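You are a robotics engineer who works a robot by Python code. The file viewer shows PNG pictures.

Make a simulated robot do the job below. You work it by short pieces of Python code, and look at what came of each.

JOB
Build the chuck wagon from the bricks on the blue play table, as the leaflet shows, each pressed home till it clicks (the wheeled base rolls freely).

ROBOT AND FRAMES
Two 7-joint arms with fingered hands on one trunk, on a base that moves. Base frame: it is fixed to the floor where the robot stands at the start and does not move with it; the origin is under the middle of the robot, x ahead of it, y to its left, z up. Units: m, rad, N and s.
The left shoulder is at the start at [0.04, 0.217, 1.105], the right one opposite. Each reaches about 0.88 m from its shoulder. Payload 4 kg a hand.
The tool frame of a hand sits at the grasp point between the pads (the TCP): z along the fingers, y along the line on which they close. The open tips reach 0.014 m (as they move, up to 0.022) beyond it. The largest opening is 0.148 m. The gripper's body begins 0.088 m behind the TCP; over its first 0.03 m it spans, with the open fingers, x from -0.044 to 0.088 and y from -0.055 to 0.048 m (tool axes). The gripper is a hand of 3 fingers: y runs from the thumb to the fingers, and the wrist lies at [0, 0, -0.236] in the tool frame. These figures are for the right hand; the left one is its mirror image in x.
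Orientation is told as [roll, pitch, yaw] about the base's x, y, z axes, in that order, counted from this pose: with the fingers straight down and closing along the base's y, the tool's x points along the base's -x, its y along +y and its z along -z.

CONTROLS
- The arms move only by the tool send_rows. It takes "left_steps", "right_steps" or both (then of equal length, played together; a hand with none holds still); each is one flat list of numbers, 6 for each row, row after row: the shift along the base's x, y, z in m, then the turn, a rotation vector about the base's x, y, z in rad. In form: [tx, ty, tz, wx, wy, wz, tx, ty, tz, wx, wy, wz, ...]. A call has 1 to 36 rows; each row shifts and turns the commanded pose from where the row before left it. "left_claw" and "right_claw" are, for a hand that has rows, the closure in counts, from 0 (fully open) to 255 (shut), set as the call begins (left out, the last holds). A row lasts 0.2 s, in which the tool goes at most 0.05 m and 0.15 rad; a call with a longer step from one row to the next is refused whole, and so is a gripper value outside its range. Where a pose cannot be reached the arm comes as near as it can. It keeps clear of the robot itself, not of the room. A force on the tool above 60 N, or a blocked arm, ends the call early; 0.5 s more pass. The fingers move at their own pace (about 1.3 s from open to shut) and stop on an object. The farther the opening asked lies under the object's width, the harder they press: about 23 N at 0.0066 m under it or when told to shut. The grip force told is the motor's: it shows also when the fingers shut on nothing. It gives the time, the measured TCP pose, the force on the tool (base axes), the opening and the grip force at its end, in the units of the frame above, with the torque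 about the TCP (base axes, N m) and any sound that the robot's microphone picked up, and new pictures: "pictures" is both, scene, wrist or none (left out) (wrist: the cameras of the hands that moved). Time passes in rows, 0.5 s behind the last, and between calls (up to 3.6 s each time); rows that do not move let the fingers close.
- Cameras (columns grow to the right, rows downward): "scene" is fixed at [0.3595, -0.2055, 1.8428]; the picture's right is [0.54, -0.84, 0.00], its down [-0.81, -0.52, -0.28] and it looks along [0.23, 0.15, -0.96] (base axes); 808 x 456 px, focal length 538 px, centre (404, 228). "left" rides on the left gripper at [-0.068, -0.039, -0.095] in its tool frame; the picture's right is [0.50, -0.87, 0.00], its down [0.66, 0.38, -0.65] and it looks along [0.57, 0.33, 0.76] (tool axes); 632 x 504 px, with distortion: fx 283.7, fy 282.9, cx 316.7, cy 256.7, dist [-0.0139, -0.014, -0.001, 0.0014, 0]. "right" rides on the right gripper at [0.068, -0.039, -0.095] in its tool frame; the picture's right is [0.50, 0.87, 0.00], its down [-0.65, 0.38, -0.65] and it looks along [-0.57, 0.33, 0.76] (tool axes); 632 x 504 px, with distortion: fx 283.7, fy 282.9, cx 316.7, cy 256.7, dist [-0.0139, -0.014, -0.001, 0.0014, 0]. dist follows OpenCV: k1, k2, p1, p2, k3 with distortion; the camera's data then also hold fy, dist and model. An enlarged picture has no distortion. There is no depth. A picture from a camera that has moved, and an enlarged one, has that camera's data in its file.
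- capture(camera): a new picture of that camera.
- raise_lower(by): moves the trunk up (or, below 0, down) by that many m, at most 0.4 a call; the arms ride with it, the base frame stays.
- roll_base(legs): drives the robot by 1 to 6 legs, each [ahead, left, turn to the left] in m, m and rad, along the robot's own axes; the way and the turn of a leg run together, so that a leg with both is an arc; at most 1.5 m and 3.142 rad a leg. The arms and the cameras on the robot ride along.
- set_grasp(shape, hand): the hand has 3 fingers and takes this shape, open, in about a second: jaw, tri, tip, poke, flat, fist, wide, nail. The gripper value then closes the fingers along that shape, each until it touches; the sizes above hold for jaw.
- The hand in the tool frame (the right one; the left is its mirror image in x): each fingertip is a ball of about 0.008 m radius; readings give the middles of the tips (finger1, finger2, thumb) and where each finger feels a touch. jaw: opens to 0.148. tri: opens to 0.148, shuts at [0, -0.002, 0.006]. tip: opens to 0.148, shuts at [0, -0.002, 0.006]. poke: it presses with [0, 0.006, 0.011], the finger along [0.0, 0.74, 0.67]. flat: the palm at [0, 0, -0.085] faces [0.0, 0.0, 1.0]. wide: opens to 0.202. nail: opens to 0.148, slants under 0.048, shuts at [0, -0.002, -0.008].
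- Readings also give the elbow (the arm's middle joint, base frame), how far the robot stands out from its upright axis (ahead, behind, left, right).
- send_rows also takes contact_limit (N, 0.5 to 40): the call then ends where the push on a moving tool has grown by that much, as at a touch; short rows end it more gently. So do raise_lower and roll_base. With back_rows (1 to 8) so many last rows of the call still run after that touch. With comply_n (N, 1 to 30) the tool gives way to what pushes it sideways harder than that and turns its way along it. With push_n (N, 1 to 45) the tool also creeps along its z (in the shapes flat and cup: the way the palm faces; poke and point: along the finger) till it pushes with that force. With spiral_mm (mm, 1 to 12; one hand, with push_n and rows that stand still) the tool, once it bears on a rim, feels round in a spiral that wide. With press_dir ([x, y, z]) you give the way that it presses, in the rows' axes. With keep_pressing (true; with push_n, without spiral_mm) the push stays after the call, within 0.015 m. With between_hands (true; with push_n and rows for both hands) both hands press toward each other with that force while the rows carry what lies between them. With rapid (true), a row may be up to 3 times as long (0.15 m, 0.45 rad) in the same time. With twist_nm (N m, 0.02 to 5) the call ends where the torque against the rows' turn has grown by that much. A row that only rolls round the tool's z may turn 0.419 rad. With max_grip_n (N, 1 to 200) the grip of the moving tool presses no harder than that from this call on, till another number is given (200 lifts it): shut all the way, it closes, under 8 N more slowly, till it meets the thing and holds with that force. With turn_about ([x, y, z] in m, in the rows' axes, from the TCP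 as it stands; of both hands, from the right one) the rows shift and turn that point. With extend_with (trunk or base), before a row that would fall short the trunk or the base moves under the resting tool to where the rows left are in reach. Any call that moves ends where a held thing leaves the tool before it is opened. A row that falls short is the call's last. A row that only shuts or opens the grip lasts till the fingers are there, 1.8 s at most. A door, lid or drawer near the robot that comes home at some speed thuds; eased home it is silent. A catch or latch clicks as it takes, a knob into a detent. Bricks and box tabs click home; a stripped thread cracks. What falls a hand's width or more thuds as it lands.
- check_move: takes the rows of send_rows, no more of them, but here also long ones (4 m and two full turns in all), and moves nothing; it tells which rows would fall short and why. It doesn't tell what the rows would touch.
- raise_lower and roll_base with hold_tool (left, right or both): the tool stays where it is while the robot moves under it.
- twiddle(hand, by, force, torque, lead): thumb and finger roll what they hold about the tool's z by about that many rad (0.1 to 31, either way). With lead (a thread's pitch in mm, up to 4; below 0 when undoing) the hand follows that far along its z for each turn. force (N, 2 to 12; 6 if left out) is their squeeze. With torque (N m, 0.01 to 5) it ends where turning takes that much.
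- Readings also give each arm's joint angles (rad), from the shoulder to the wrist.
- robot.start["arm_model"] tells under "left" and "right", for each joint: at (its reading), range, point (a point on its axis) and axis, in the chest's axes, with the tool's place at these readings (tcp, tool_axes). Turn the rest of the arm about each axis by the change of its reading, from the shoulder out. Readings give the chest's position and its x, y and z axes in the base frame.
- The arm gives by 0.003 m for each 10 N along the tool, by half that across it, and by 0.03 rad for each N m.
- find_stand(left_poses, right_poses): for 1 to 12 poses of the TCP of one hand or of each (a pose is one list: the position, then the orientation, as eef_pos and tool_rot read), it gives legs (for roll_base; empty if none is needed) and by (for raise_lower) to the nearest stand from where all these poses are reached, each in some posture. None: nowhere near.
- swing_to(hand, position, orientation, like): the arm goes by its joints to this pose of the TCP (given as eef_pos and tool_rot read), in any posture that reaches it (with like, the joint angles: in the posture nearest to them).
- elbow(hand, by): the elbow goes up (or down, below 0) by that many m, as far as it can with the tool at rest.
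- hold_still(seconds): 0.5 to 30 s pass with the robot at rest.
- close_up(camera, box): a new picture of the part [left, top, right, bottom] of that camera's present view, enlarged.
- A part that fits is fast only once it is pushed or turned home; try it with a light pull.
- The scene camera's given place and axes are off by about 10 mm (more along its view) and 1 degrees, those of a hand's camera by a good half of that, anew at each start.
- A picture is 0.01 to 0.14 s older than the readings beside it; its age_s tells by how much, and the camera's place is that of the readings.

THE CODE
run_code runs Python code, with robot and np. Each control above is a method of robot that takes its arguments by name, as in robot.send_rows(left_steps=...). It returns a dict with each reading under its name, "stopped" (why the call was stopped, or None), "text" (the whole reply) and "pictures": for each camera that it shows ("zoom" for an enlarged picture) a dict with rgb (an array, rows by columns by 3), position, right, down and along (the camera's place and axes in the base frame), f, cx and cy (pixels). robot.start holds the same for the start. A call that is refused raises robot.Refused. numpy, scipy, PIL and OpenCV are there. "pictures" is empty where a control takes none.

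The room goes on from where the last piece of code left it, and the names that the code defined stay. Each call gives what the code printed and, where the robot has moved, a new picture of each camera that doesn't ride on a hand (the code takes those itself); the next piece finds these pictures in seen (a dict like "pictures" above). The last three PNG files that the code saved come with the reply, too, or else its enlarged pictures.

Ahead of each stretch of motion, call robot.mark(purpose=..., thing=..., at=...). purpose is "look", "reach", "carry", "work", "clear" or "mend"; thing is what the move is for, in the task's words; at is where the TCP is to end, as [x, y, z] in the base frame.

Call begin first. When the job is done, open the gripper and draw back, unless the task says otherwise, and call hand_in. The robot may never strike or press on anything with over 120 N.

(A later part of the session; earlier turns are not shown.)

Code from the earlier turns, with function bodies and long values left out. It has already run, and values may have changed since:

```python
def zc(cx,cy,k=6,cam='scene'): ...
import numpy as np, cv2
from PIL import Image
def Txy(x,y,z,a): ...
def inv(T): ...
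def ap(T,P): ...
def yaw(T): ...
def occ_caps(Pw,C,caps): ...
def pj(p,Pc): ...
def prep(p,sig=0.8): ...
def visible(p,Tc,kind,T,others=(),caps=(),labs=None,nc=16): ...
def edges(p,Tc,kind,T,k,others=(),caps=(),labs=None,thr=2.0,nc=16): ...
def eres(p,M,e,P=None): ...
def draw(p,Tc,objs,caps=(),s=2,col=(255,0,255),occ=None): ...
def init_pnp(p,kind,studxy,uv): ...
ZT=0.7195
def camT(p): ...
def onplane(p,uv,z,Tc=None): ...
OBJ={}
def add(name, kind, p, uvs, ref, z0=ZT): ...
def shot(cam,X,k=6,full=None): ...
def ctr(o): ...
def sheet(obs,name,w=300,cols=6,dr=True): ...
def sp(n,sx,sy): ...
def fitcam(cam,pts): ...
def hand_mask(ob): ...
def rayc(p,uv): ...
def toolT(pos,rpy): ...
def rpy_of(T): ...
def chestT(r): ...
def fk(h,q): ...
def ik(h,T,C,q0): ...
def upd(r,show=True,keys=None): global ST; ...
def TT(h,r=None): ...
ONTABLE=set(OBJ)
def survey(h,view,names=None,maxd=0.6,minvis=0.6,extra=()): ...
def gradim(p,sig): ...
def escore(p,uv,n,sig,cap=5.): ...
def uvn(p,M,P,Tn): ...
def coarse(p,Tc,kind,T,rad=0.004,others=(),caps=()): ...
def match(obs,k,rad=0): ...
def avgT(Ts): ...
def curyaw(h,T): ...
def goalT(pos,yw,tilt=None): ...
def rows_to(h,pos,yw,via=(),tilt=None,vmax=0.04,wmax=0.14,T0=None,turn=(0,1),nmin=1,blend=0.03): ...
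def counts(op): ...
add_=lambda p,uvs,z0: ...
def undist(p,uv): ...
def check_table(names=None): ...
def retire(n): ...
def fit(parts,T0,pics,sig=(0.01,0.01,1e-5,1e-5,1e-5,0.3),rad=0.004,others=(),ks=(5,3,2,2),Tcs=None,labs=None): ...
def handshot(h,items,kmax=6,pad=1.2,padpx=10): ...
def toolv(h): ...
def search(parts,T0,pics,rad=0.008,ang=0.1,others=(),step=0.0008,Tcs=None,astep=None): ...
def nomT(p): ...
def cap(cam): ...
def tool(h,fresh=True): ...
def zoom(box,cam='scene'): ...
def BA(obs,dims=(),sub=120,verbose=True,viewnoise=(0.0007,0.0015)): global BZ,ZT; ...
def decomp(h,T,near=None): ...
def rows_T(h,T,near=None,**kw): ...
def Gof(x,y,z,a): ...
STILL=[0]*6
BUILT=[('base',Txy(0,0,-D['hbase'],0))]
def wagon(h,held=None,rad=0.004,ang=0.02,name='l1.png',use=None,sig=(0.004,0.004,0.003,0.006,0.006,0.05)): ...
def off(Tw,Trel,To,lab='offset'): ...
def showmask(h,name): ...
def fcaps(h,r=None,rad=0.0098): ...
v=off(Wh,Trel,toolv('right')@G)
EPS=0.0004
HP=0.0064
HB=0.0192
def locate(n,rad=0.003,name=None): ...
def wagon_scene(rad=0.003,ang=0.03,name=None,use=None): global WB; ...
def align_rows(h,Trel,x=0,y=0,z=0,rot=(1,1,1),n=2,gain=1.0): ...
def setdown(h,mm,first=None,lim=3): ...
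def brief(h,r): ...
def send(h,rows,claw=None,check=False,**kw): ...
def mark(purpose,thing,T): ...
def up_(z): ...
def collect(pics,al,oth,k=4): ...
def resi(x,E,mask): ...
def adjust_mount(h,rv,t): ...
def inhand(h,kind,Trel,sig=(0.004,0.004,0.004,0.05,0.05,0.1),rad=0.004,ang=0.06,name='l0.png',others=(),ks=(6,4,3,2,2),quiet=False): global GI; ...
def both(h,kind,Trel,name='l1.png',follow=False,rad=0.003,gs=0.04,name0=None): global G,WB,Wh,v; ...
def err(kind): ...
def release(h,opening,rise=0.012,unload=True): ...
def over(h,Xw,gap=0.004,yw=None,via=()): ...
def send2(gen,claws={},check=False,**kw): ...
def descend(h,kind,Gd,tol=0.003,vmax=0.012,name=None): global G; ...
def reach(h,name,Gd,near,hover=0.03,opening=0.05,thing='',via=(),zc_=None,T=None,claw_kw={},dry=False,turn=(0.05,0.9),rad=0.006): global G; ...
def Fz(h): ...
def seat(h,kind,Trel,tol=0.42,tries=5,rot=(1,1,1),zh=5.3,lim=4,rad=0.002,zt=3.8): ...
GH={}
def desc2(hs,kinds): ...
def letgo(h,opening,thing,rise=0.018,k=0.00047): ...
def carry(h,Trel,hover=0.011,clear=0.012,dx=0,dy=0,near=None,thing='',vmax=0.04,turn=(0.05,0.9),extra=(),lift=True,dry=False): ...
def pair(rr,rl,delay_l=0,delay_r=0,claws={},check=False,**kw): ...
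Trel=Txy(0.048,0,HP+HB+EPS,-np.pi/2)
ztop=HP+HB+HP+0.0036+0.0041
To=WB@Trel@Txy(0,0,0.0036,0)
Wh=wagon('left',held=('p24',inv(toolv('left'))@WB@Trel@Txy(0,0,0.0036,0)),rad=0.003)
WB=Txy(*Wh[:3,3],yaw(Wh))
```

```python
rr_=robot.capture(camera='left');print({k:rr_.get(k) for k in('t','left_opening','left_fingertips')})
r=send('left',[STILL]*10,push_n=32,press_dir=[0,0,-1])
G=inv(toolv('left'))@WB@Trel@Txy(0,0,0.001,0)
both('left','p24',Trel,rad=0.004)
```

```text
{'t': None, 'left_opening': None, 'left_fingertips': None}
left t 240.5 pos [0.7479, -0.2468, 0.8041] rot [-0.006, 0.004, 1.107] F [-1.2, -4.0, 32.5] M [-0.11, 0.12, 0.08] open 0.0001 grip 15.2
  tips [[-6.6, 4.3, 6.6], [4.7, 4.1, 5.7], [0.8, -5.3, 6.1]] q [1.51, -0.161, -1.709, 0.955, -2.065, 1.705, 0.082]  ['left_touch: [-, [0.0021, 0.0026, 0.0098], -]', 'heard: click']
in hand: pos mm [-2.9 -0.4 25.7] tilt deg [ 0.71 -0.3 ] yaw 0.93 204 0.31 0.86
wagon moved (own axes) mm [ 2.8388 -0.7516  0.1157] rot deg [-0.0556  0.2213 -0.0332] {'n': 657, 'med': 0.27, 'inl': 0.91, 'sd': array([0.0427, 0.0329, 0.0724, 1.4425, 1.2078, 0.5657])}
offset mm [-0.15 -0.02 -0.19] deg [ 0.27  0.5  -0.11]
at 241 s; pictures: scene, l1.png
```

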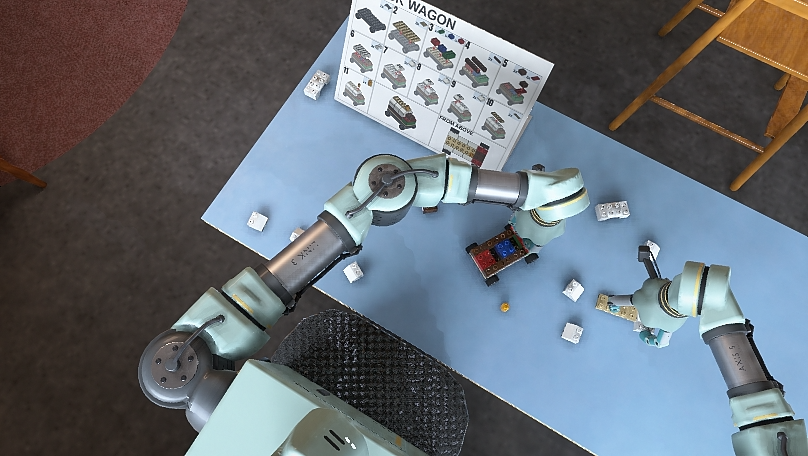

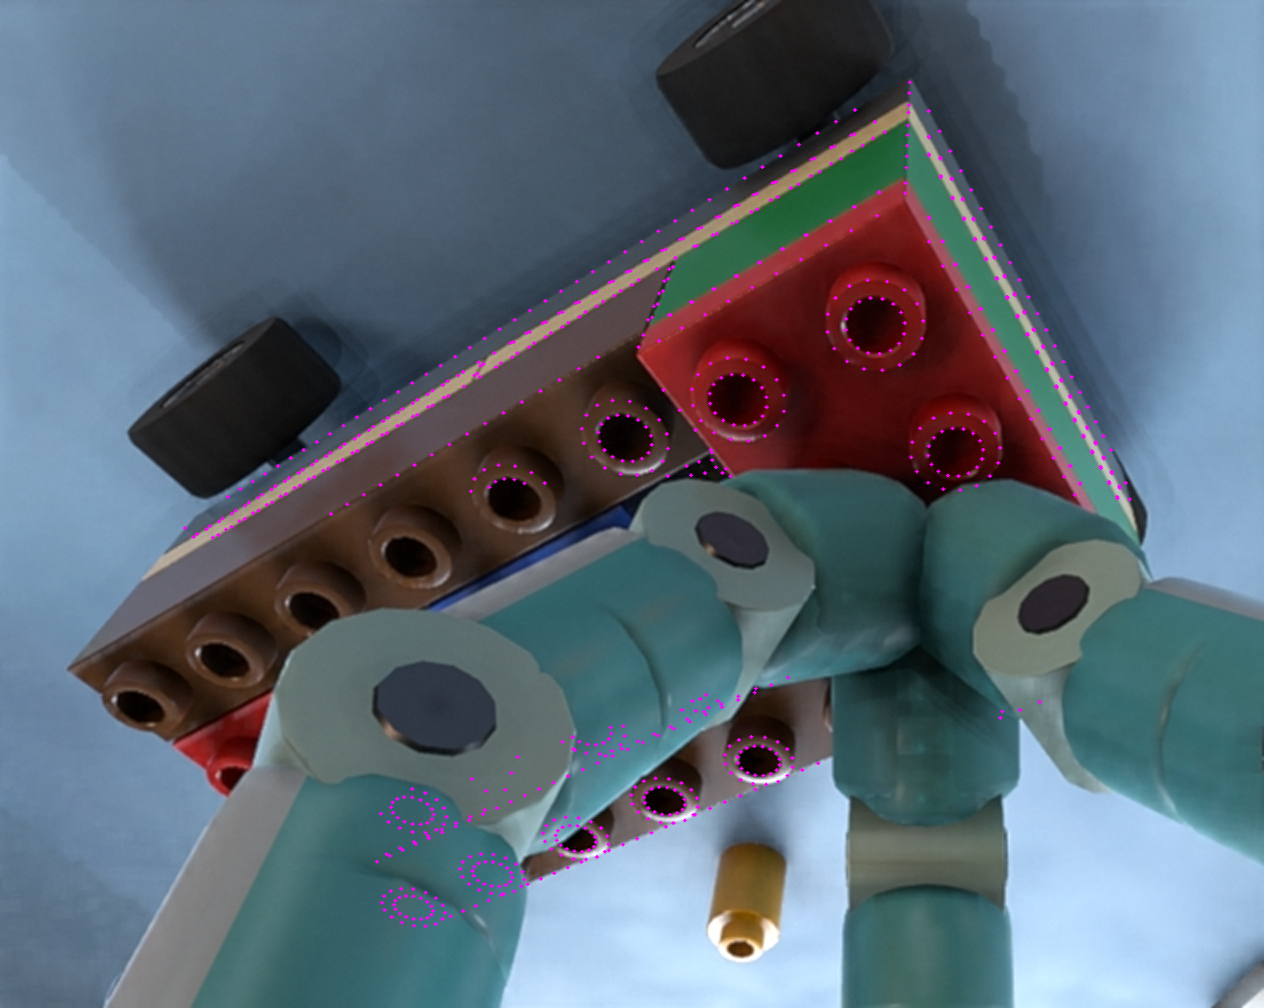

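```python
BUILT.append(('p24',Trel));ONTABLE.discard('redp')
def liftoff(h,thing,extra=0.008):
    d=0.00047*max(Fz(h),0);mark('clear',thing,toolv(h)[:3,3]+up_(extra))
    return send(h,[[0,0,d*0.55,0,0,0],[0,0,d*0.45+0.001,0,0,0],[0,0,extra,0,0,0]])
r=liftoff('left','red 2x4 plate')
Gd=Gof(0.0,1.5,21.8,-90)
def pickyaw(h,name,Gd,near,n=4):
    best=min(range(n),key=lambda k:abs(decomp(h,OBJ[name]['T']@Txy(0,0,0,k*2*np.pi/n)@inv(Gd),np.radians(near))[1]-np.radians(near)))
    OBJ[name]['T']=OBJ[name]['T']@Txy(0,0,0,best*2*np.pi/n)
pickyaw('left','brown',Gd,43)
r=reach('left','brown',Gd,43,hover=0.028,opening=0.052,thing='brown 2x2 brick',zc_=0.825)
```

```text
left t 241.7 pos [0.7478, -0.2418, 0.8115] rot [0.002, 0.001, 1.106] F [0.9, 0.8, 0.3] M [0.0, -0.01, 0.04] open 0.0001 grip 14.9
  tips [[-6.6, 4.3, 6.6], [5.3, 3.3, 6.4], [0.8, -5.3, 6.1]] q [1.534, -0.15, -1.714, 0.981, -2.056, 1.724, 0.089]  []
goal [ 0.7153 -0.0359  0.7686] 43.37857731330512 7
left t 243.6 pos [0.7152, -0.0366, 0.7697] rot [-0.002, 0.003, 0.761] F [0.4, 0.3, 0.6] M [0.03, -0.01, 0.02] open 0.0526 grip 0.1
  tips [[-30.1, 17.0, 6.2], [28.8, 16.9, 5.7], [-0.1, -34.6, 5.7]] q [1.52, 0.417, -1.801, 1.569, -2.08, 1.564, -0.157]  []
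in hand: pos mm [-2.4  2.9 50.1] tilt deg [ 0.25 -0.08] yaw -89.81 264 0.33 0.88
at 244 s; pictures: scene, l0.png
```

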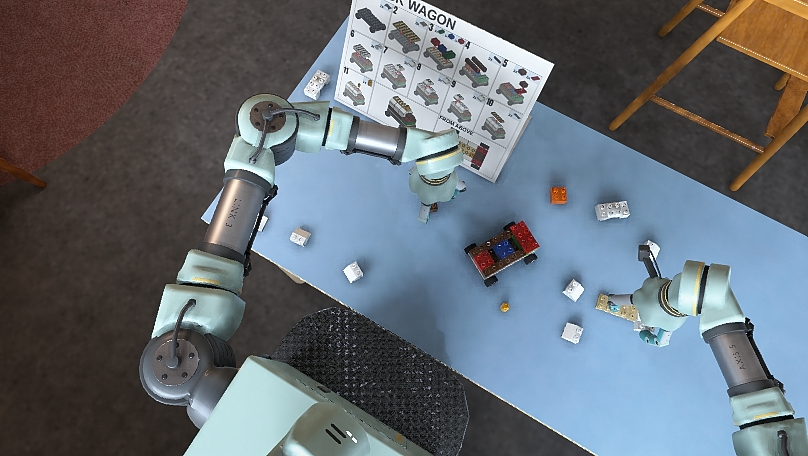

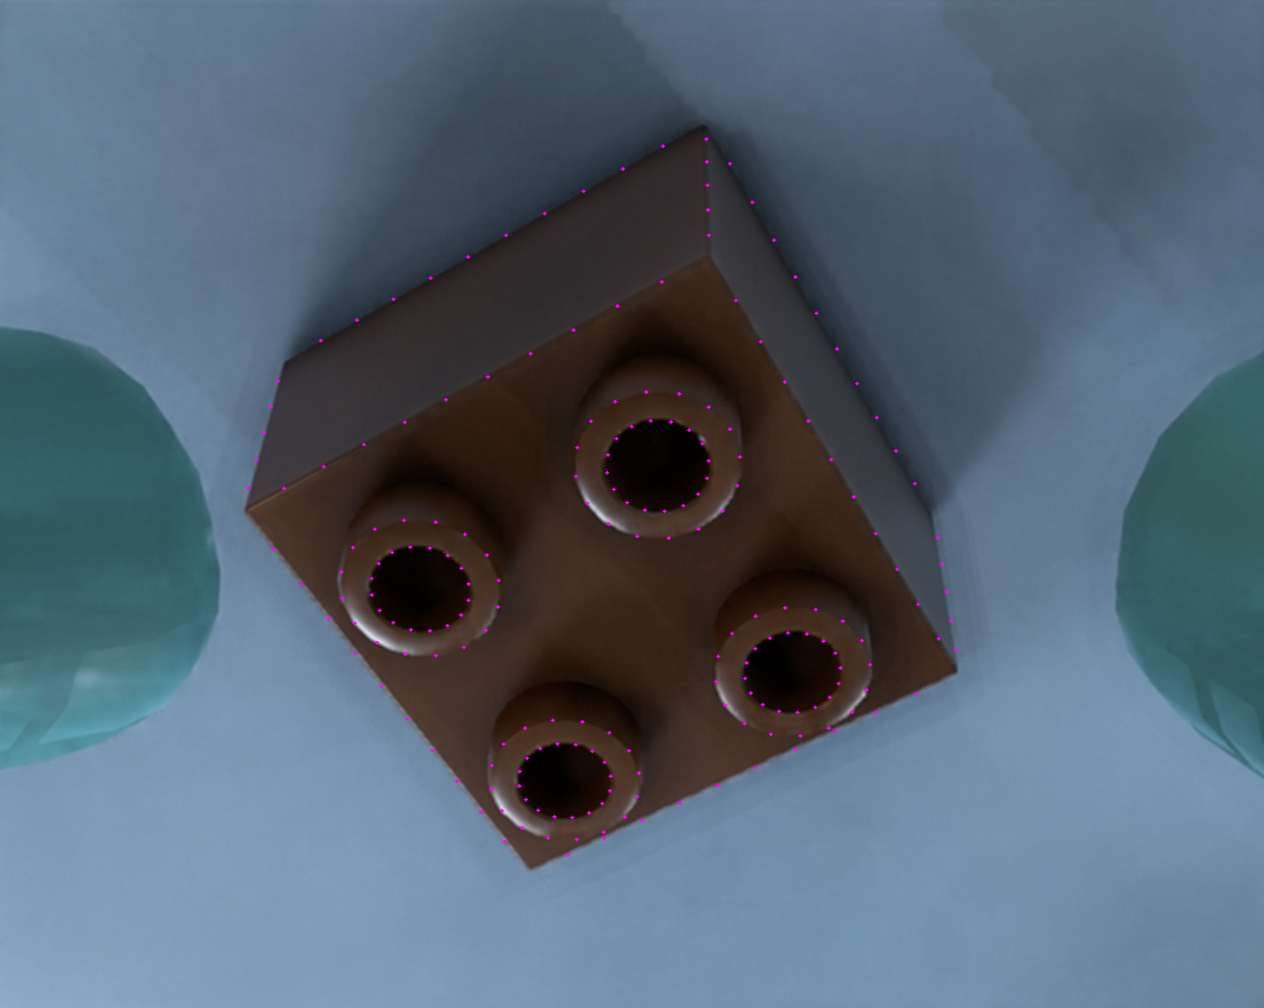

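```python
Gd=Gof(0.0,3.0,22.2,-90)
descend('left','b22',Gd)
r=send('left',[STILL],claw=counts(0.021),max_grip_n=14)
G=inhand('left','b22',G@Txy(0.002,0,0.002,0),rad=0.004)
assert abs(G[1,3])<0.004 and abs(G[1,2])<0.1
wagon_scene(rad=0.004)
Trel=Txy(0.048,0,2*HP+HB+EPS,0)
print(np.degrees(decomp('left',WB@Trel@inv(G),np.radians(63))[1]))
r=carry('left',Trel,hover=0.010,near=np.radians(63),thing='brown 2x2 brick',clear=0.008)
both('left','b22',Trel,rad=0.004)
```

```text
left t 244.7 pos [0.7174, -0.0352, 0.7416] rot [0.01, -0.004, 0.754] F [-0.5, 0.5, -0.8] M [-0.01, 0.0, 0.02] open 0.0526 grip 0.1
  tips [[-30.1, 17.0, 6.2], [28.8, 16.9, 5.7], [-0.1, -34.6, 5.7]] q [1.473, 0.398, -1.822, 1.524, -2.103, 1.531, -0.164]  []
in hand: pos mm [ 0.4  2.5 22. ] tilt deg [-0.25  0.64] yaw -90.19 260 0.33 0.91
left t 246.2 pos [0.7173, -0.0351, 0.7416] rot [0.01, -0.004, 0.754] F [0.4, -0.2, 0.4] M [0.01, 0.01, 0.0] open 0.036 grip 14.0
  tips [[-21.5, 9.9, 4.5], [21.1, 9.6, 5.0], [-0.2, -21.1, 4.6]] q [1.473, 0.4, -1.822, 1.525, -2.103, 1.529, -0.164]  ['left_touch: [[-0.0157, 0.0106, 0.004], [0.0157, 0.0096, 0.0049], [0.0001, -0.0156, 0.0035]]']
in hand: pos mm [-0.   0.1 19.7] tilt deg [-0.57  1.78] yaw -90.14 238 0.34 0.91
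wagon(scene) [ 0.7029 -0.2217  0.7505] -27.42 moved [-2.8 -0.6 -1.3] score 0.65 0.23 0.96
62.442756784423196
goal (array([ 0.746 , -0.2442,  0.8125]), np.float64(1.0898316999102118), array([0.0232, 0.023 , 0.0002])) 9
left t 248.6 pos [0.7475, -0.2451, 0.8125] rot [0.029, -0.012, 1.09] F [0.0, 0.4, 0.5] M [0.0, -0.01, 0.0] open 0.0355 grip 13.7
  tips [[-21.0, 11.5, 4.1], [21.2, 11.0, 5.4], [-0.2, -21.1, 4.6]] q [1.555, -0.182, -1.744, 0.929, -2.019, 1.751, 0.037]  ['left_touch: [[-0.0162, 0.0116, 0.0047], [0.0165, 0.0116, 0.006], [-0.0006, -0.0149, 0.0039]]']
in hand: pos mm [-0.2  0.3 19.6] tilt deg [-0.11  2.03] yaw -90.58 240 0.32 0.88
wagon moved (own axes) mm [-0.5422  1.1174  1.0004] rot deg [-0.1149  0.0915 -0.0163] {'n': 975, 'med': 0.34, 'inl': 0.92, 'sd': array([0.0473, 0.0298, 0.0573, 1.1442, 0.7644, 0.4527])}
offset mm [ 0.54 -0.43  9.54] deg [ 0.76 -0.48  0.49]
at 249 s; pictures: scene, l0.png, l1.png
```

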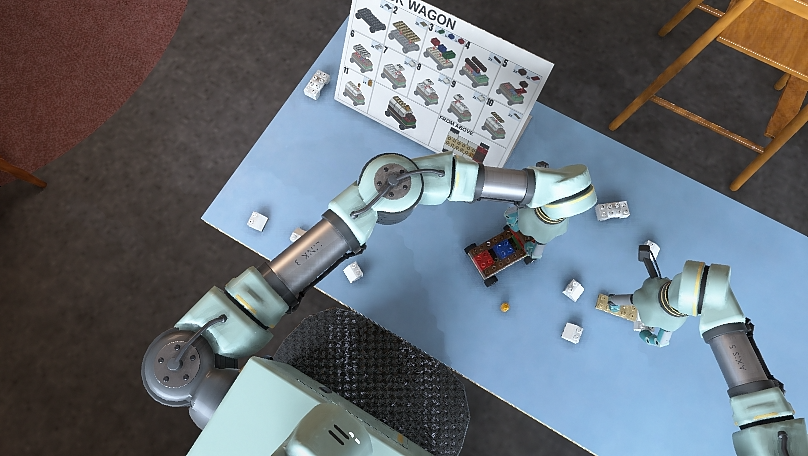

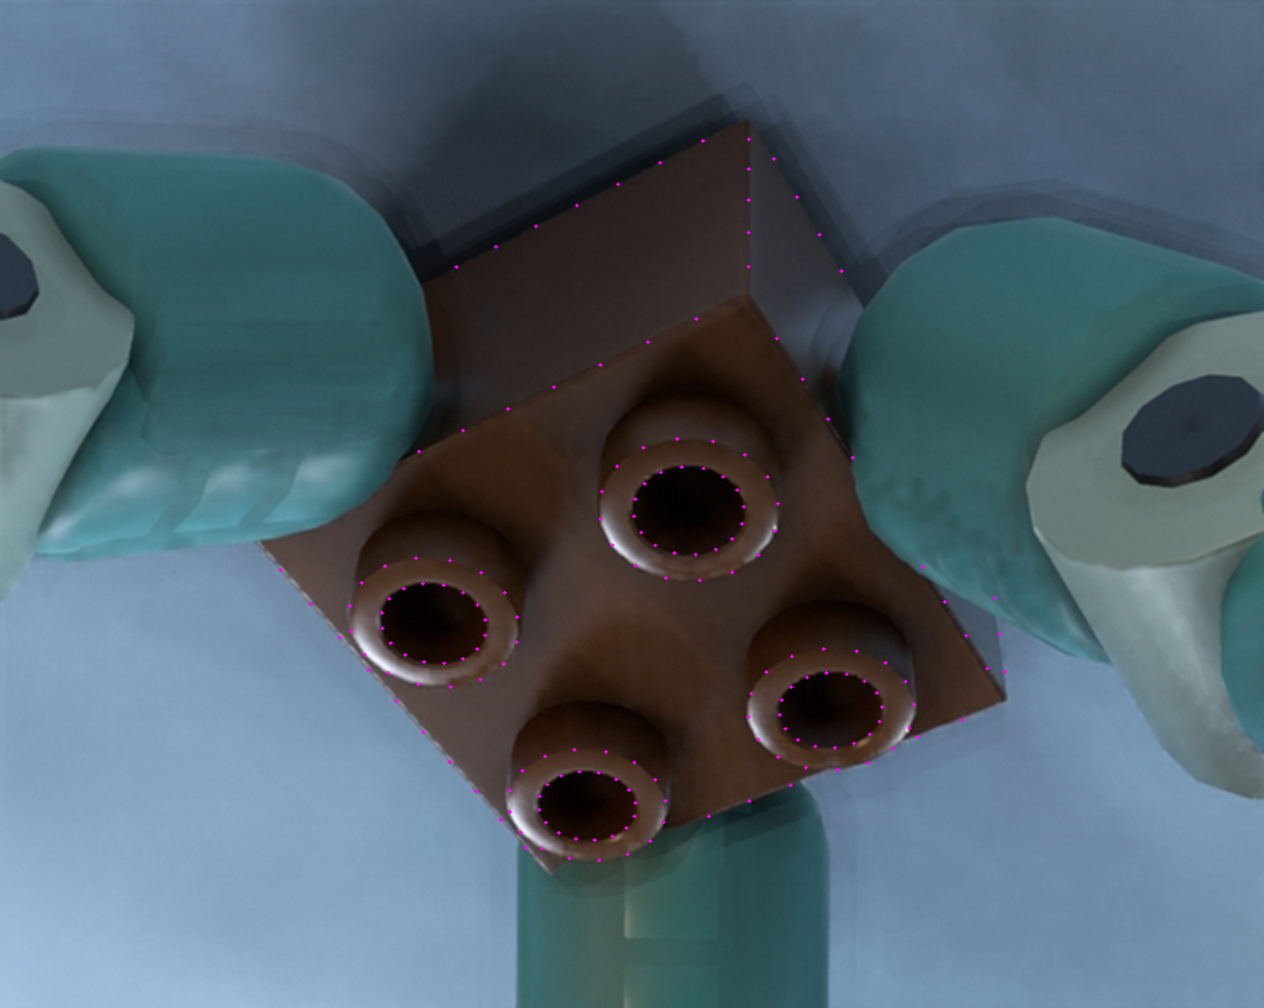

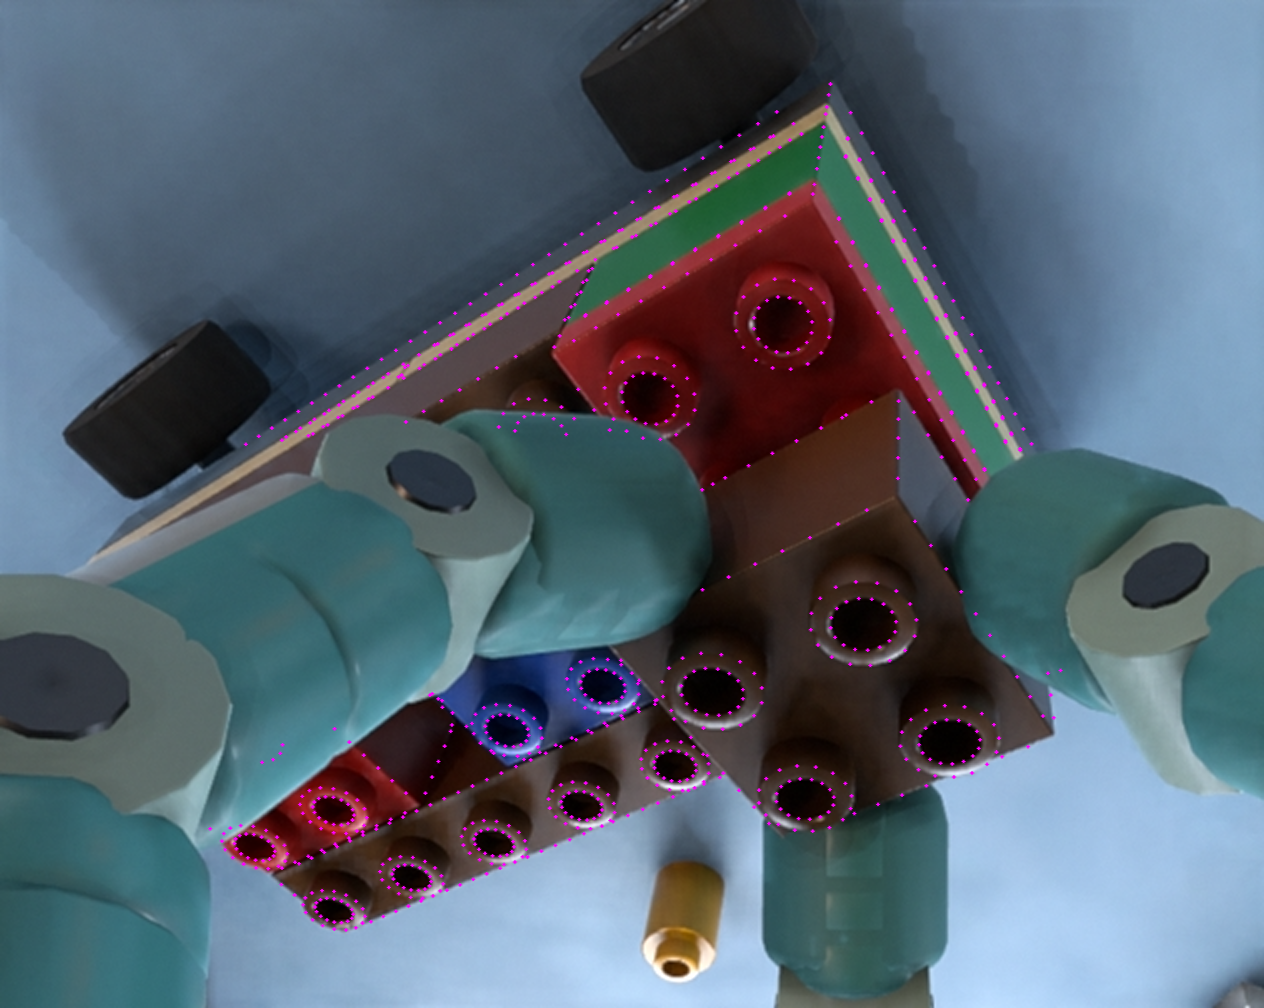

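```python
print(seat('left','b22',Trel,tries=4))
```

```text
left t 249.5 pos [0.7471, -0.2435, 0.809] rot [0.038, 0.002, 1.08] F [-0.1, 0.6, -0.3] M [-0.01, 0.0, 0.0] open 0.0358 grip 13.7
  tips [[-21.0, 11.5, 4.1], [21.2, 11.0, 5.4], [-0.2, -21.1, 4.6]] q [1.545, -0.185, -1.742, 0.906, -2.009, 1.747, 0.005]  ['left_touch: [[-0.0162, 0.0107, 0.0054], [0.0159, 0.011, 0.005], [-0.0006, -0.0151, 0.0039]]']
in hand: pos mm [-0.2  0.4 19.6] tilt deg [-0.11  1.95] yaw -90.52 241 0.33 0.9
wagon moved (own axes) mm [-0.045   0.0099  0.0849] rot deg [-0.0724  0.0647  0.0642] {'n': 922, 'med': 0.34, 'inl': 0.93, 'sd': array([0.0501, 0.031 , 0.0573, 1.1911, 0.7933, 0.4839])}
offset mm [ 0.26 -0.57  4.73] deg [-0.13  0.18 -0.23]
left t 250.3 pos [0.7469, -0.2421, 0.8084] rot [0.038, 0.002, 1.08] F [0.9, 0.1, 0.5] M [-0.01, 0.01, 0.0] open 0.0358 grip 14.1
  tips [[-21.0, 11.5, 4.1], [21.2, 11.0, 5.4], [-0.2, -21.1, 4.6]] q [1.545, -0.18, -1.742, 0.913, -2.009, 1.747, 0.007]  ['left_touch: [[-0.0163, 0.0116, 0.0045], [0.0164, 0.0114, 0.0046], [0.0003, -0.015, 0.0038]]']
in hand: pos mm [-0.2  0.3 19.6] tilt deg [-0.09  1.97] yaw -90.53 237 0.32 0.9
wagon moved (own axes) mm [-0.1927  0.3655 -0.5187] rot deg [-0.1194  0.0765 -0.0478] {'n': 935, 'med': 0.35, 'inl': 0.93, 'sd': array([0.0501, 0.0315, 0.0577, 1.1777, 0.7847, 0.472 ])}
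offset mm [-0.41  0.47  5.2 ] deg [-0.12  0.16 -0.21]
left t 251.1 pos [0.7475, -0.2441, 0.8073] rot [0.035, 0.006, 1.088] F [0.6, -0.5, 0.5] M [-0.02, 0.0, -0.02] open 0.0355 grip 13.6
  tips [[-21.0, 11.5, 4.1], [21.2, 11.0, 5.4], [0.9, -20.2, 4.7]] q [1.543, -0.178, -1.738, 0.916, -2.011, 1.742, 0.019]  ['left_touch: [[-0.0166, 0.0103, 0.0045], [0.0152, 0.0107, 0.0042], [0.0001, -0.0153, 0.0035]]']
in hand: pos mm [-0.3  0.6 19.6] tilt deg [-0.11  2.12] yaw -90.05 238 0.32 0.88
wagon moved (own axes) mm [ 1.14   -0.6704 -0.3067] rot deg [-0.0832  0.1086  0.016 ] {'n': 937, 'med': 0.36, 'inl': 0.92, 'sd': array([0.0495, 0.0313, 0.057 , 1.1838, 0.7963, 0.4834])}
offset mm [-0.15 -0.2   4.47] deg [-0.34 -0.27 -0.27]
left t 251.9 pos [0.7467, -0.2438, 0.807] rot [0.035, 0.004, 1.088] F [0.1, 0.0, 2.3] M [0.03, -0.01, 0.03] open 0.0355 grip 14.2
  tips [[-21.0, 11.5, 4.1], [21.2, 11.0, 5.4], [0.9, -20.2, 4.7]] q [1.541, -0.18, -1.738, 0.915, -2.011, 1.742, 0.019]  ['left_touch: [[-0.0163, 0.0109, 0.0048], [0.0163, 0.0112, 0.0048], [0.0003, -0.015, 0.0043]]']
in hand: pos mm [-0.4  0.6 19.4] tilt deg [0.32 2.08] yaw -90.02 239 0.3 0.89
wagon moved (own axes) mm [-0.392   0.1935  0.1329] rot deg [-0.0843  0.0563  0.0299] {'n': 936, 'med': 0.35, 'inl': 0.93, 'sd': array([0.0492, 0.0309, 0.0566, 1.1732, 0.7796, 0.4733])}
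offset mm [-0.35 -0.57  4.06] deg [ 0.18 -0.16 -0.35]
False
at 252 s; pictures: scene, l1.png
```

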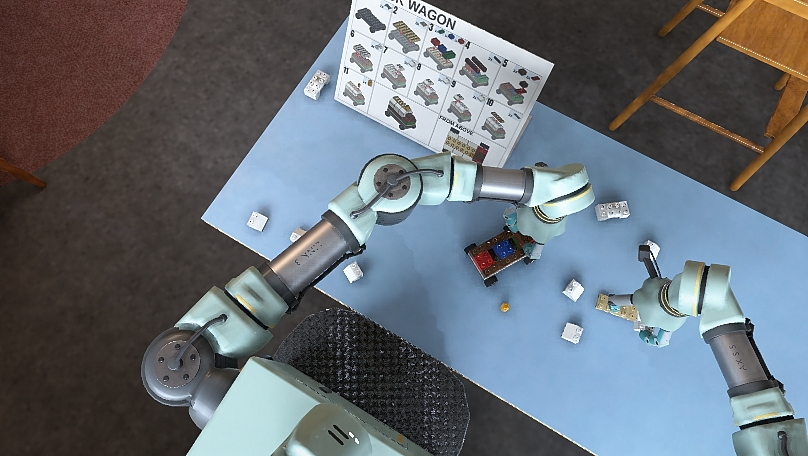

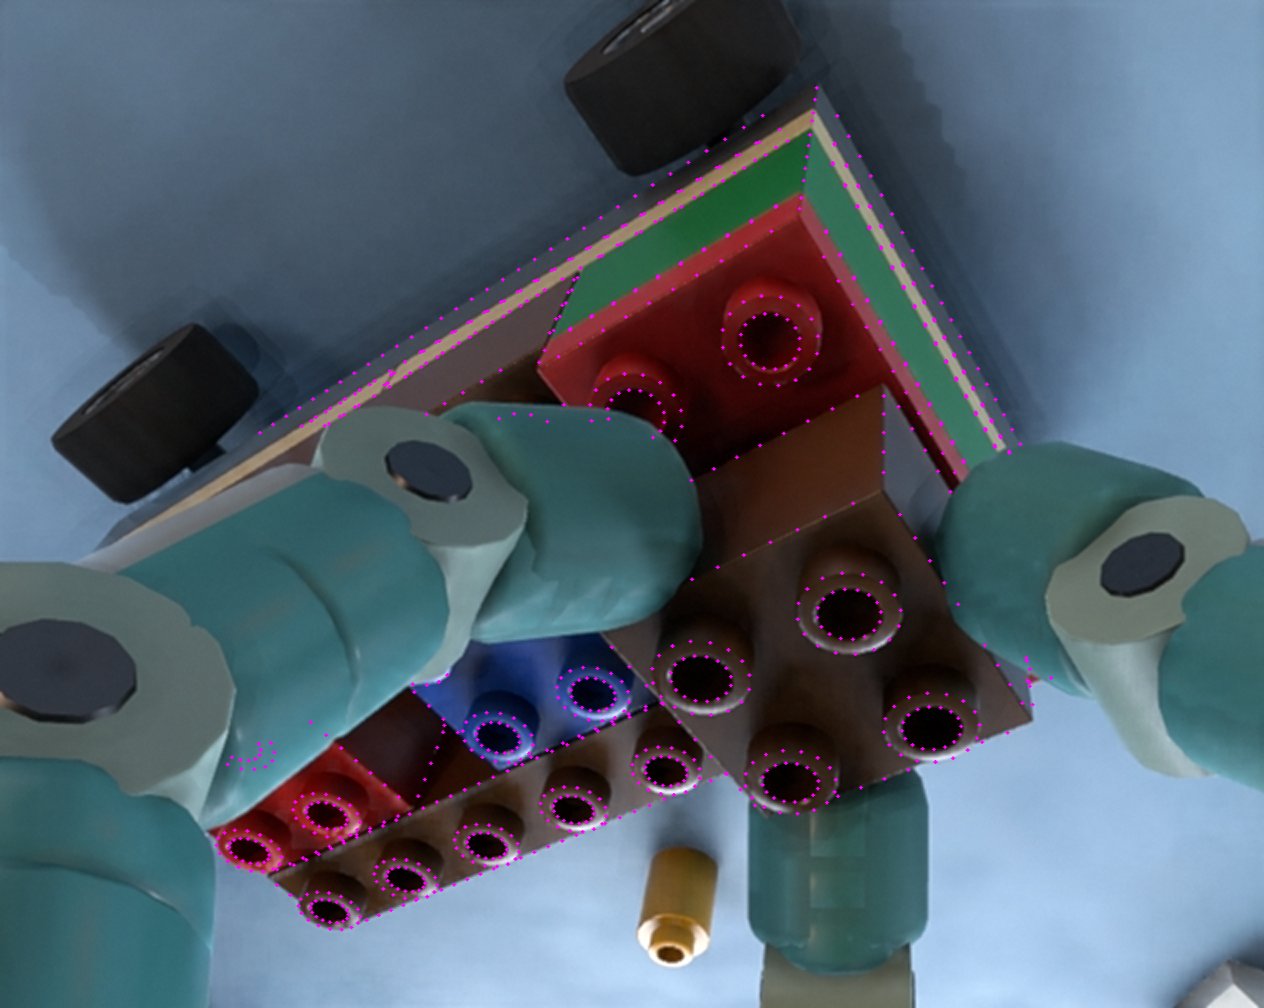

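```python
d=WB[:3,:3]@np.array([0.0002,0.0011,-0.0006])
r=send('left',[np.r_[d/2,0,0,0]]*2)
both('left','b22',Trel,rad=0.002)
```

```text
left t 252.9 pos [0.747, -0.2435, 0.8059] rot [0.035, 0.006, 1.087] F [-0.4, 0.1, 4.7] M [-0.01, 0.01, -0.01] open 0.0339 grip 13.6
  tips [[-21.0, 11.5, 4.1], [21.2, 11.0, 5.4], [0.9, -20.2, 4.7]] q [1.539, -0.18, -1.74, 0.911, -2.011, 1.74, 0.016]  ['left_touch: [[-0.0158, 0.0107, 0.0041], [0.0156, 0.0112, 0.0051], [0.0006, -0.0151, 0.0034]]']
in hand: pos mm [-0.2  0.9 19.5] tilt deg [-0.08  1.64] yaw -90.07 243 0.32 0.88
wagon moved (own axes) mm [-1.0952  0.3582 -0.1851] rot deg [-0.0744  0.079  -0.2418] {'n': 920, 'med': 0.33, 'inl': 0.94, 'sd': array([0.0503, 0.0315, 0.0568, 1.1798, 0.7898, 0.4823])}
offset mm [0.02 0.15 3.15] deg [-0.29  0.27 -0.1 ]
at 253 s; pictures: scene, l1.png
```

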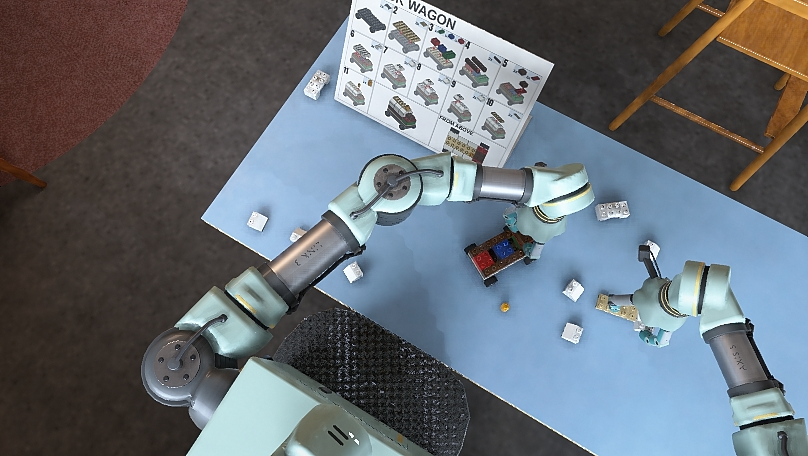

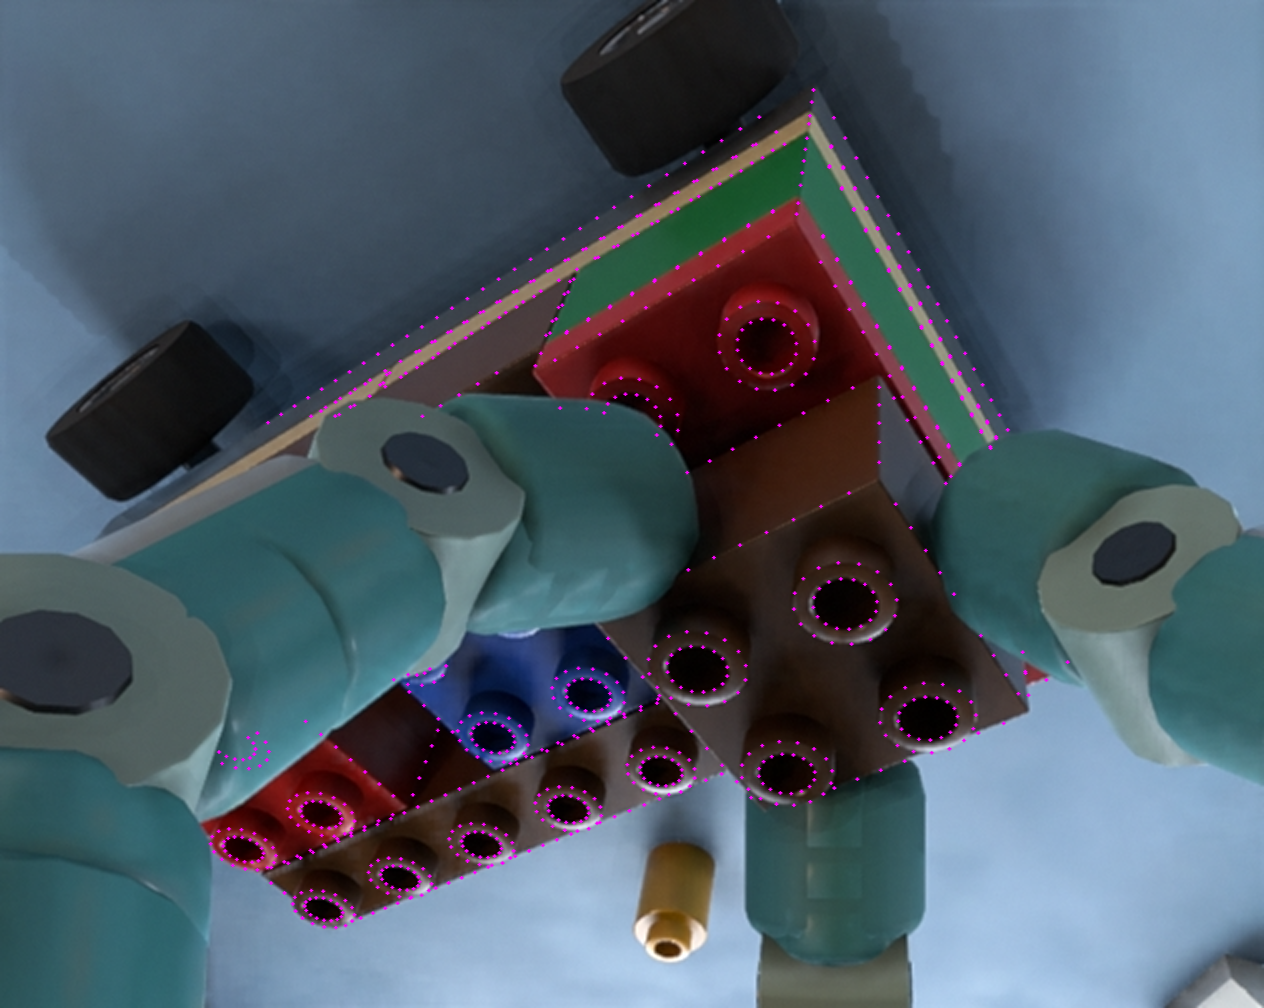

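```python
mark('work','brown 2x2 brick',WB@Trel@inv(G))
r=send('left',[STILL]*7,max_grip_n=20,push_n=16,press_dir=[0,0,-1])
both('left','b22',Trel,rad=0.004)
```

```text
left t 254.7 pos [0.7476, -0.2444, 0.8019] rot [0.034, 0.004, 1.087] F [-0.6, -1.5, 15.8] M [0.0, 0.08, -0.01] open 0.0347 grip 20.2
  tips [[-20.9, 11.4, 4.3], [19.4, 11.4, 4.9], [-0.1, -19.1, 3.0]] q [1.529, -0.185, -1.744, 0.895, -2.011, 1.731, 0.009]  ['left_touch: [[-0.0164, 0.0105, 0.0037], [0.016, 0.0112, 0.0049], [-0.0007, -0.0142, 0.0037]]', 'heard: click']
in hand: pos mm [-0.3  1.4 18.1] tilt deg [0.38 2.08] yaw -90.18 236 0.33 0.87
wagon moved (own axes) mm [-0.0075 -0.3925  0.5477] rot deg [-0.0412  0.1197  0.071 ] {'n': 912, 'med': 0.35, 'inl': 0.91, 'sd': array([0.0516, 0.0331, 0.0554, 1.2331, 0.786 , 0.4967])}
offset mm [ 0.17  0.23 -0.04] deg [ 0.22 -0.3   0.01]
at 255 s; pictures: scene, l1.png
```

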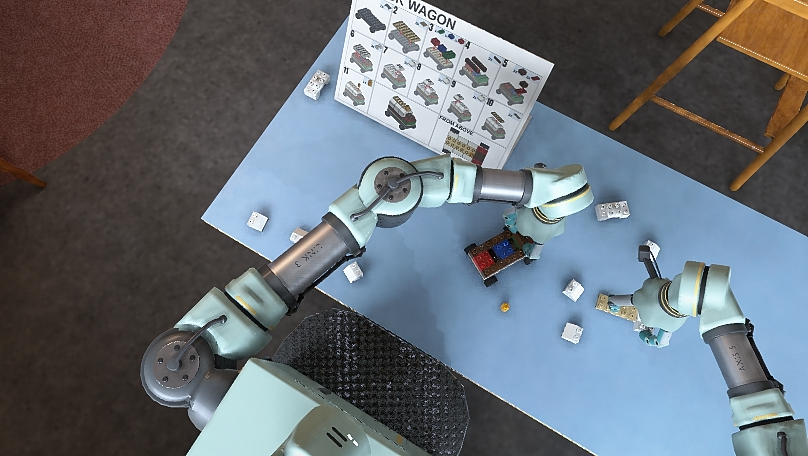

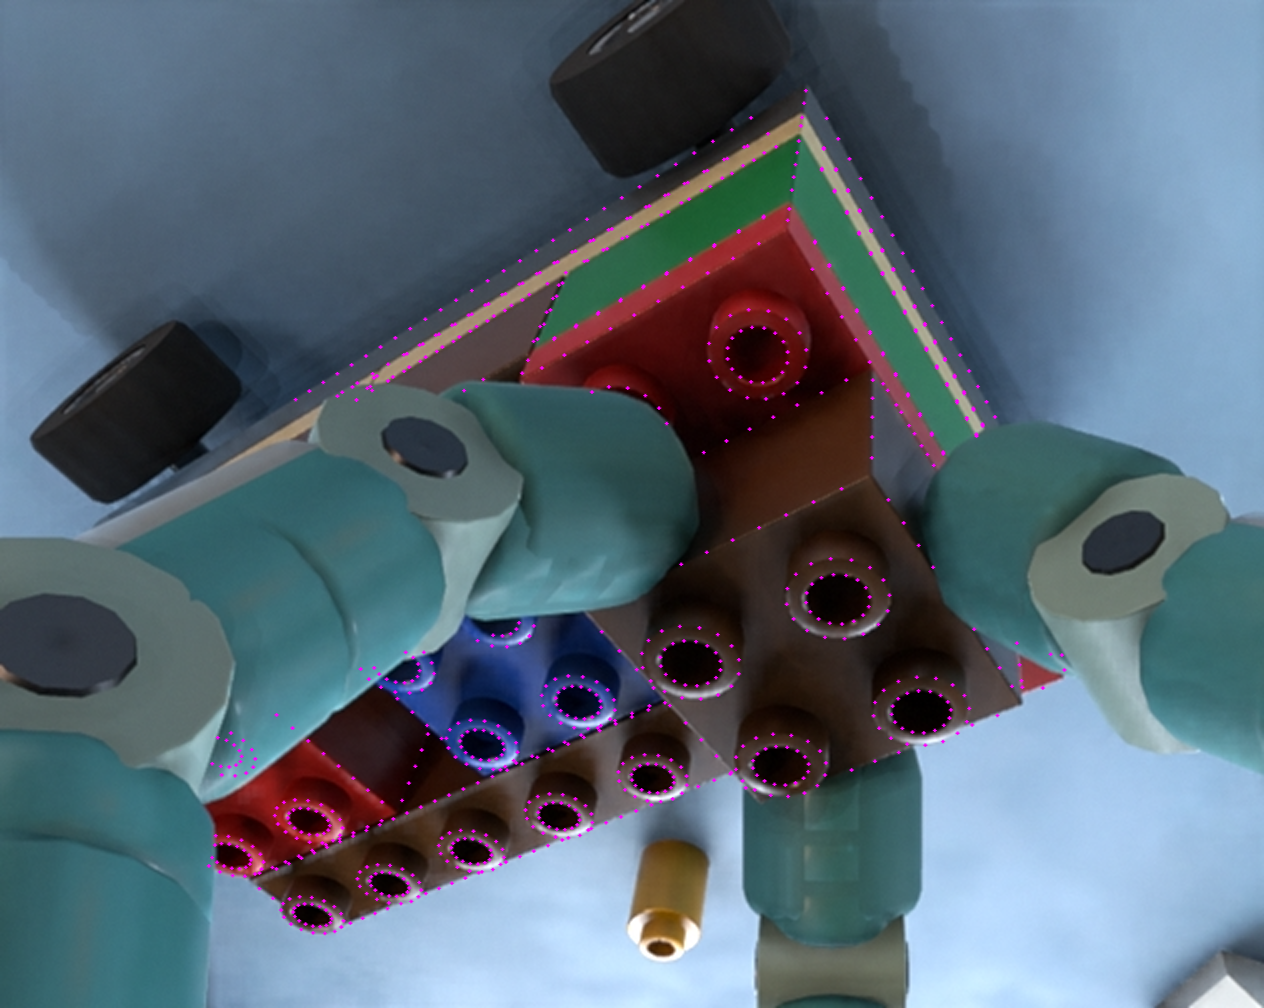

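```python
BUILT.append(('b22',Trel));ONTABLE.discard('brown')
r=letgo('left',0.046,'brown 2x2 brick',rise=0.026)
print(r['text'])
f=cap('scene');Tc=camT(f)
def ray(px,z,f=f):
    Tc=camT(f);d=Tc[:3,:3]@np.array([(px[0]-f['cx'])/f['f'],(px[1]-f['cy'])/f['f'],1]);return Tc[:3,3]+d*(z-Tc[2,3])/d[2]
print('leg foot',ray((300,282),0),'table corner',ray((202,217),ZT),'edge',ray((470,385),ZT),ray((600,455),ZT),'left edge',ray((300,80),ZT))
for px in((330,308),(290,330),(465,385),(468,420)): print(px,ray(px,0.25).round(3),ray(px,0.35).round(3))
z=zc(330,320,3,'scene');Image.fromarray(z['rgb']).save('a.png')
```

```text
left t 255.5 pos [0.746, -0.2432, 0.8021] rot [0.037, 0.006, 1.086] F [-1.0, -1.1, 2.7] M [0.0, 0.02, -0.04] open 0.0347 grip 20.0
  tips [[-19.6, 10.4, 3.5], [21.6, 10.7, 4.7], [-0.1, -19.1, 3.0]] q [1.534, -0.18, -1.744, 0.908, -2.009, 1.733, 0.014]  ['left_touch: [[-0.0155, 0.0104, 0.0038], [0.0158, 0.0111, 0.0054], [0.0, -0.0147, 0.0041]]']
left t 256.7 pos [0.7482, -0.243, 0.8288] rot [0.034, 0.005, 1.088] F [-0.2, -0.1, -0.4] M [-0.02, -0.01, 0.05] open 0.0466 grip 0.1
  tips [[-25.1, 14.8, 5.3], [25.9, 13.4, 5.2], [0.2, -28.9, 4.1]] q [1.581, -0.173, -1.735, 0.929, -1.991, 1.77, 0.009]  []
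t: 256.7
left_eef_pos: [0.7482, -0.243, 0.8288]
left_tool_rot: [0.034, 0.005, 1.088]
left_wrist_force: [-0.2, -0.1, -0.4]
left_ft_torque: [-0.02, -0.01, 0.05]
left_opening: 0.0466
left_gripper_force: 0.1
left_shape: jaw
left_fingertips: [[-0.0251, 0.0148, 0.0053], [0.0259, 0.0134, 0.0052], [0.0002, -0.0289, 0.0041]]
left_joint angles: [1.581, -0.173, -1.735, 0.929, -1.991, 1.77, 0.009]
left_elbow: [0.5862, -0.0212, 1.0989]
right_eef_pos: [0.7221, -0.4906, 0.8246]
right_tool_rot: [-0.01, 0.004, -2.793]
right_wrist_force: [-0.3, -0.5, 0.4]
right_ft_torque: [0.02, -0.05, -0.02]
right_opening: 0.0633
right_gripper_force: 0.0
right_shape: jaw
right_fingertips: [[0.0356, 0.021, 0.0053], [-0.0372, 0.021, 0.0059], [0.0002, -0.0378, 0.0052]]
right_touch: [[0.0315, 0.0209, 0.006], [-0.0326, 0.021, 0.0064], -]
right_joint angles: [1.716, 0.96, -1.908, 1.665, -1.981, 1.597, -1.658]
right_elbow: [0.4925, -0.6492, 1.1222]
left joints allow a turn about the tool's z of: [2.967, -3.142]
trunk travel left (down, up): [-0.27, 0.236]
robot x, y, heading: [0.1966, -0.1634, 0.049]
stands out: [0.646, 0.276, 0.278, 0.577]
chest position: [0.2034, -0.166, 1.0991]
chest axes: [[0.9987, 0.0501, -0.005], [-0.0501, 0.9987, 0.0021], [0.0051, -0.0019, 1.0]]
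leg foot [0.4584 0.2989 0.    ] table corner [0.4203 0.3678 0.7188] edge [ 0.4406 -0.3069  0.7188] [ 0.4674 -0.5836  0.7188] left edge [0.813  0.3911 0.7188]
(330, 308) [0.432 0.11  0.25 ] [0.428 0.09  0.35 ]
(290, 330) [0.315 0.17  0.25 ] [0.318 0.147 0.35 ]
(465, 385) [ 0.464 -0.337  0.25 ] [ 0.458 -0.329  0.35 ]
(468, 420) [ 0.389 -0.393  0.25 ] [ 0.388 -0.381  0.35 ]
at 257 s; pictures: scene, a.png
```

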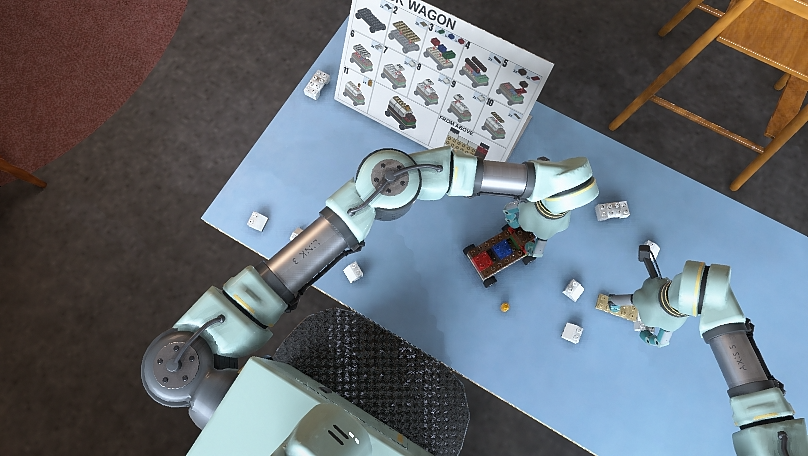

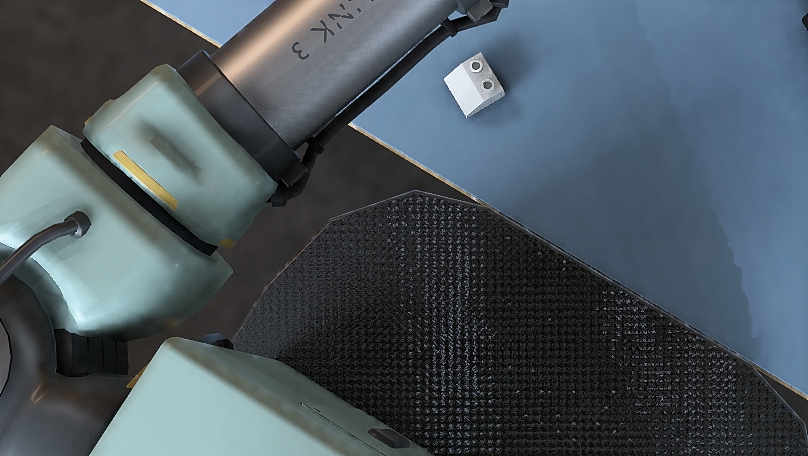

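```python
Wh=wagon('left',rad=0.006,name=None);WB=Txy(*Wh[:3,3],yaw(Wh))
cap('right');G=inhand('right','arch',GH['right'],rad=0.002,name=None)
Trel=Txy(0.016,0,HP+HB+EPS,np.pi/2)
rr=carry('right',Trel,hover=0.012,dx=-0.0045,near=np.radians(243),clear=0.008,dry=True,lift=False,vmax=0.034)
p0=toolv('left')[:3,3]
rl=rows_to('left',[0.655,0.356,0.84],np.radians(181),via=[p0+[-0.003,0.01,0.02]],T0=toolv('left'))
mark('carry','white arch',WB@Trel@inv(G))
r=pair(rr,rl,delay_r=5,claws={'left':counts(0.084)})
both('right','arch',Trel,rad=0.004)
```

```text
wagon moved (own axes) mm [-2.0233  0.7692  0.4552] rot deg [-0.1222  0.0773  0.8222] {'n': 1356, 'med': 0.31, 'inl': 0.92, 'sd': array([0.0379, 0.0263, 0.0496, 0.8004, 0.4764, 0.4022])}
in hand: pos mm [-0.4 20.3 20.8] tilt deg [0.05 0.45] yaw -1.09 444 0.28 0.91
goal (array([ 0.6932, -0.214 ,  0.8103]), np.float64(4.227070220089992), array([-0.003 , -0.0074, -0.    ])) 11
rows 16 19 least distance 0.261
right t 262.2 pos [0.6934, -0.2131, 0.8104] rot [0.013, -0.002, -2.054] F [0.5, 0.6, 0.5] M [0.01, 0.03, 0.04] open 0.0633 grip 0.0
  tips [[35.6, 21.0, 5.3], [-37.2, 21.0, 5.9], [0.2, -37.8, 5.2]] q [1.656, 0.38, -1.866, 1.716, -2.002, 1.552, -1.744]  ['right_touch: [[0.0329, 0.021, 0.0062], [-0.0327, 0.0211, 0.0057], -]']
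left t 262.2 pos [0.6557, 0.3554, 0.8404] rot [0.0, 0.0, -3.123] F [0.2, -0.7, -0.7] M [0.04, -0.03, -0.04] open 0.0837 grip 0.0
  tips [[-43.0, 24.5, 6.4], [42.8, 25.4, 5.9], [-0.1, -50.1, 6.3]] q [1.524, 1.19, -1.576, 1.475, -2.166, 1.834, 1.246]  []
in hand: pos mm [-0.1 20.1 20.7] tilt deg [-0.09  0.47] yaw -1.05 441 0.27 0.91
wagon moved (own axes) mm [-0.1173 -0.166   0.0036] rot deg [ 0.0151  0.2411 -0.0969] {'n': 1184, 'med': 0.39, 'inl': 0.87, 'sd': array([0.0438, 0.0446, 0.0572, 1.0122, 1.2506, 0.6513])}
offset mm [ 0.65  5.07 12.58] deg [-0.51  0.05  0.16]
at 262 s; pictures: scene, l1.png
```

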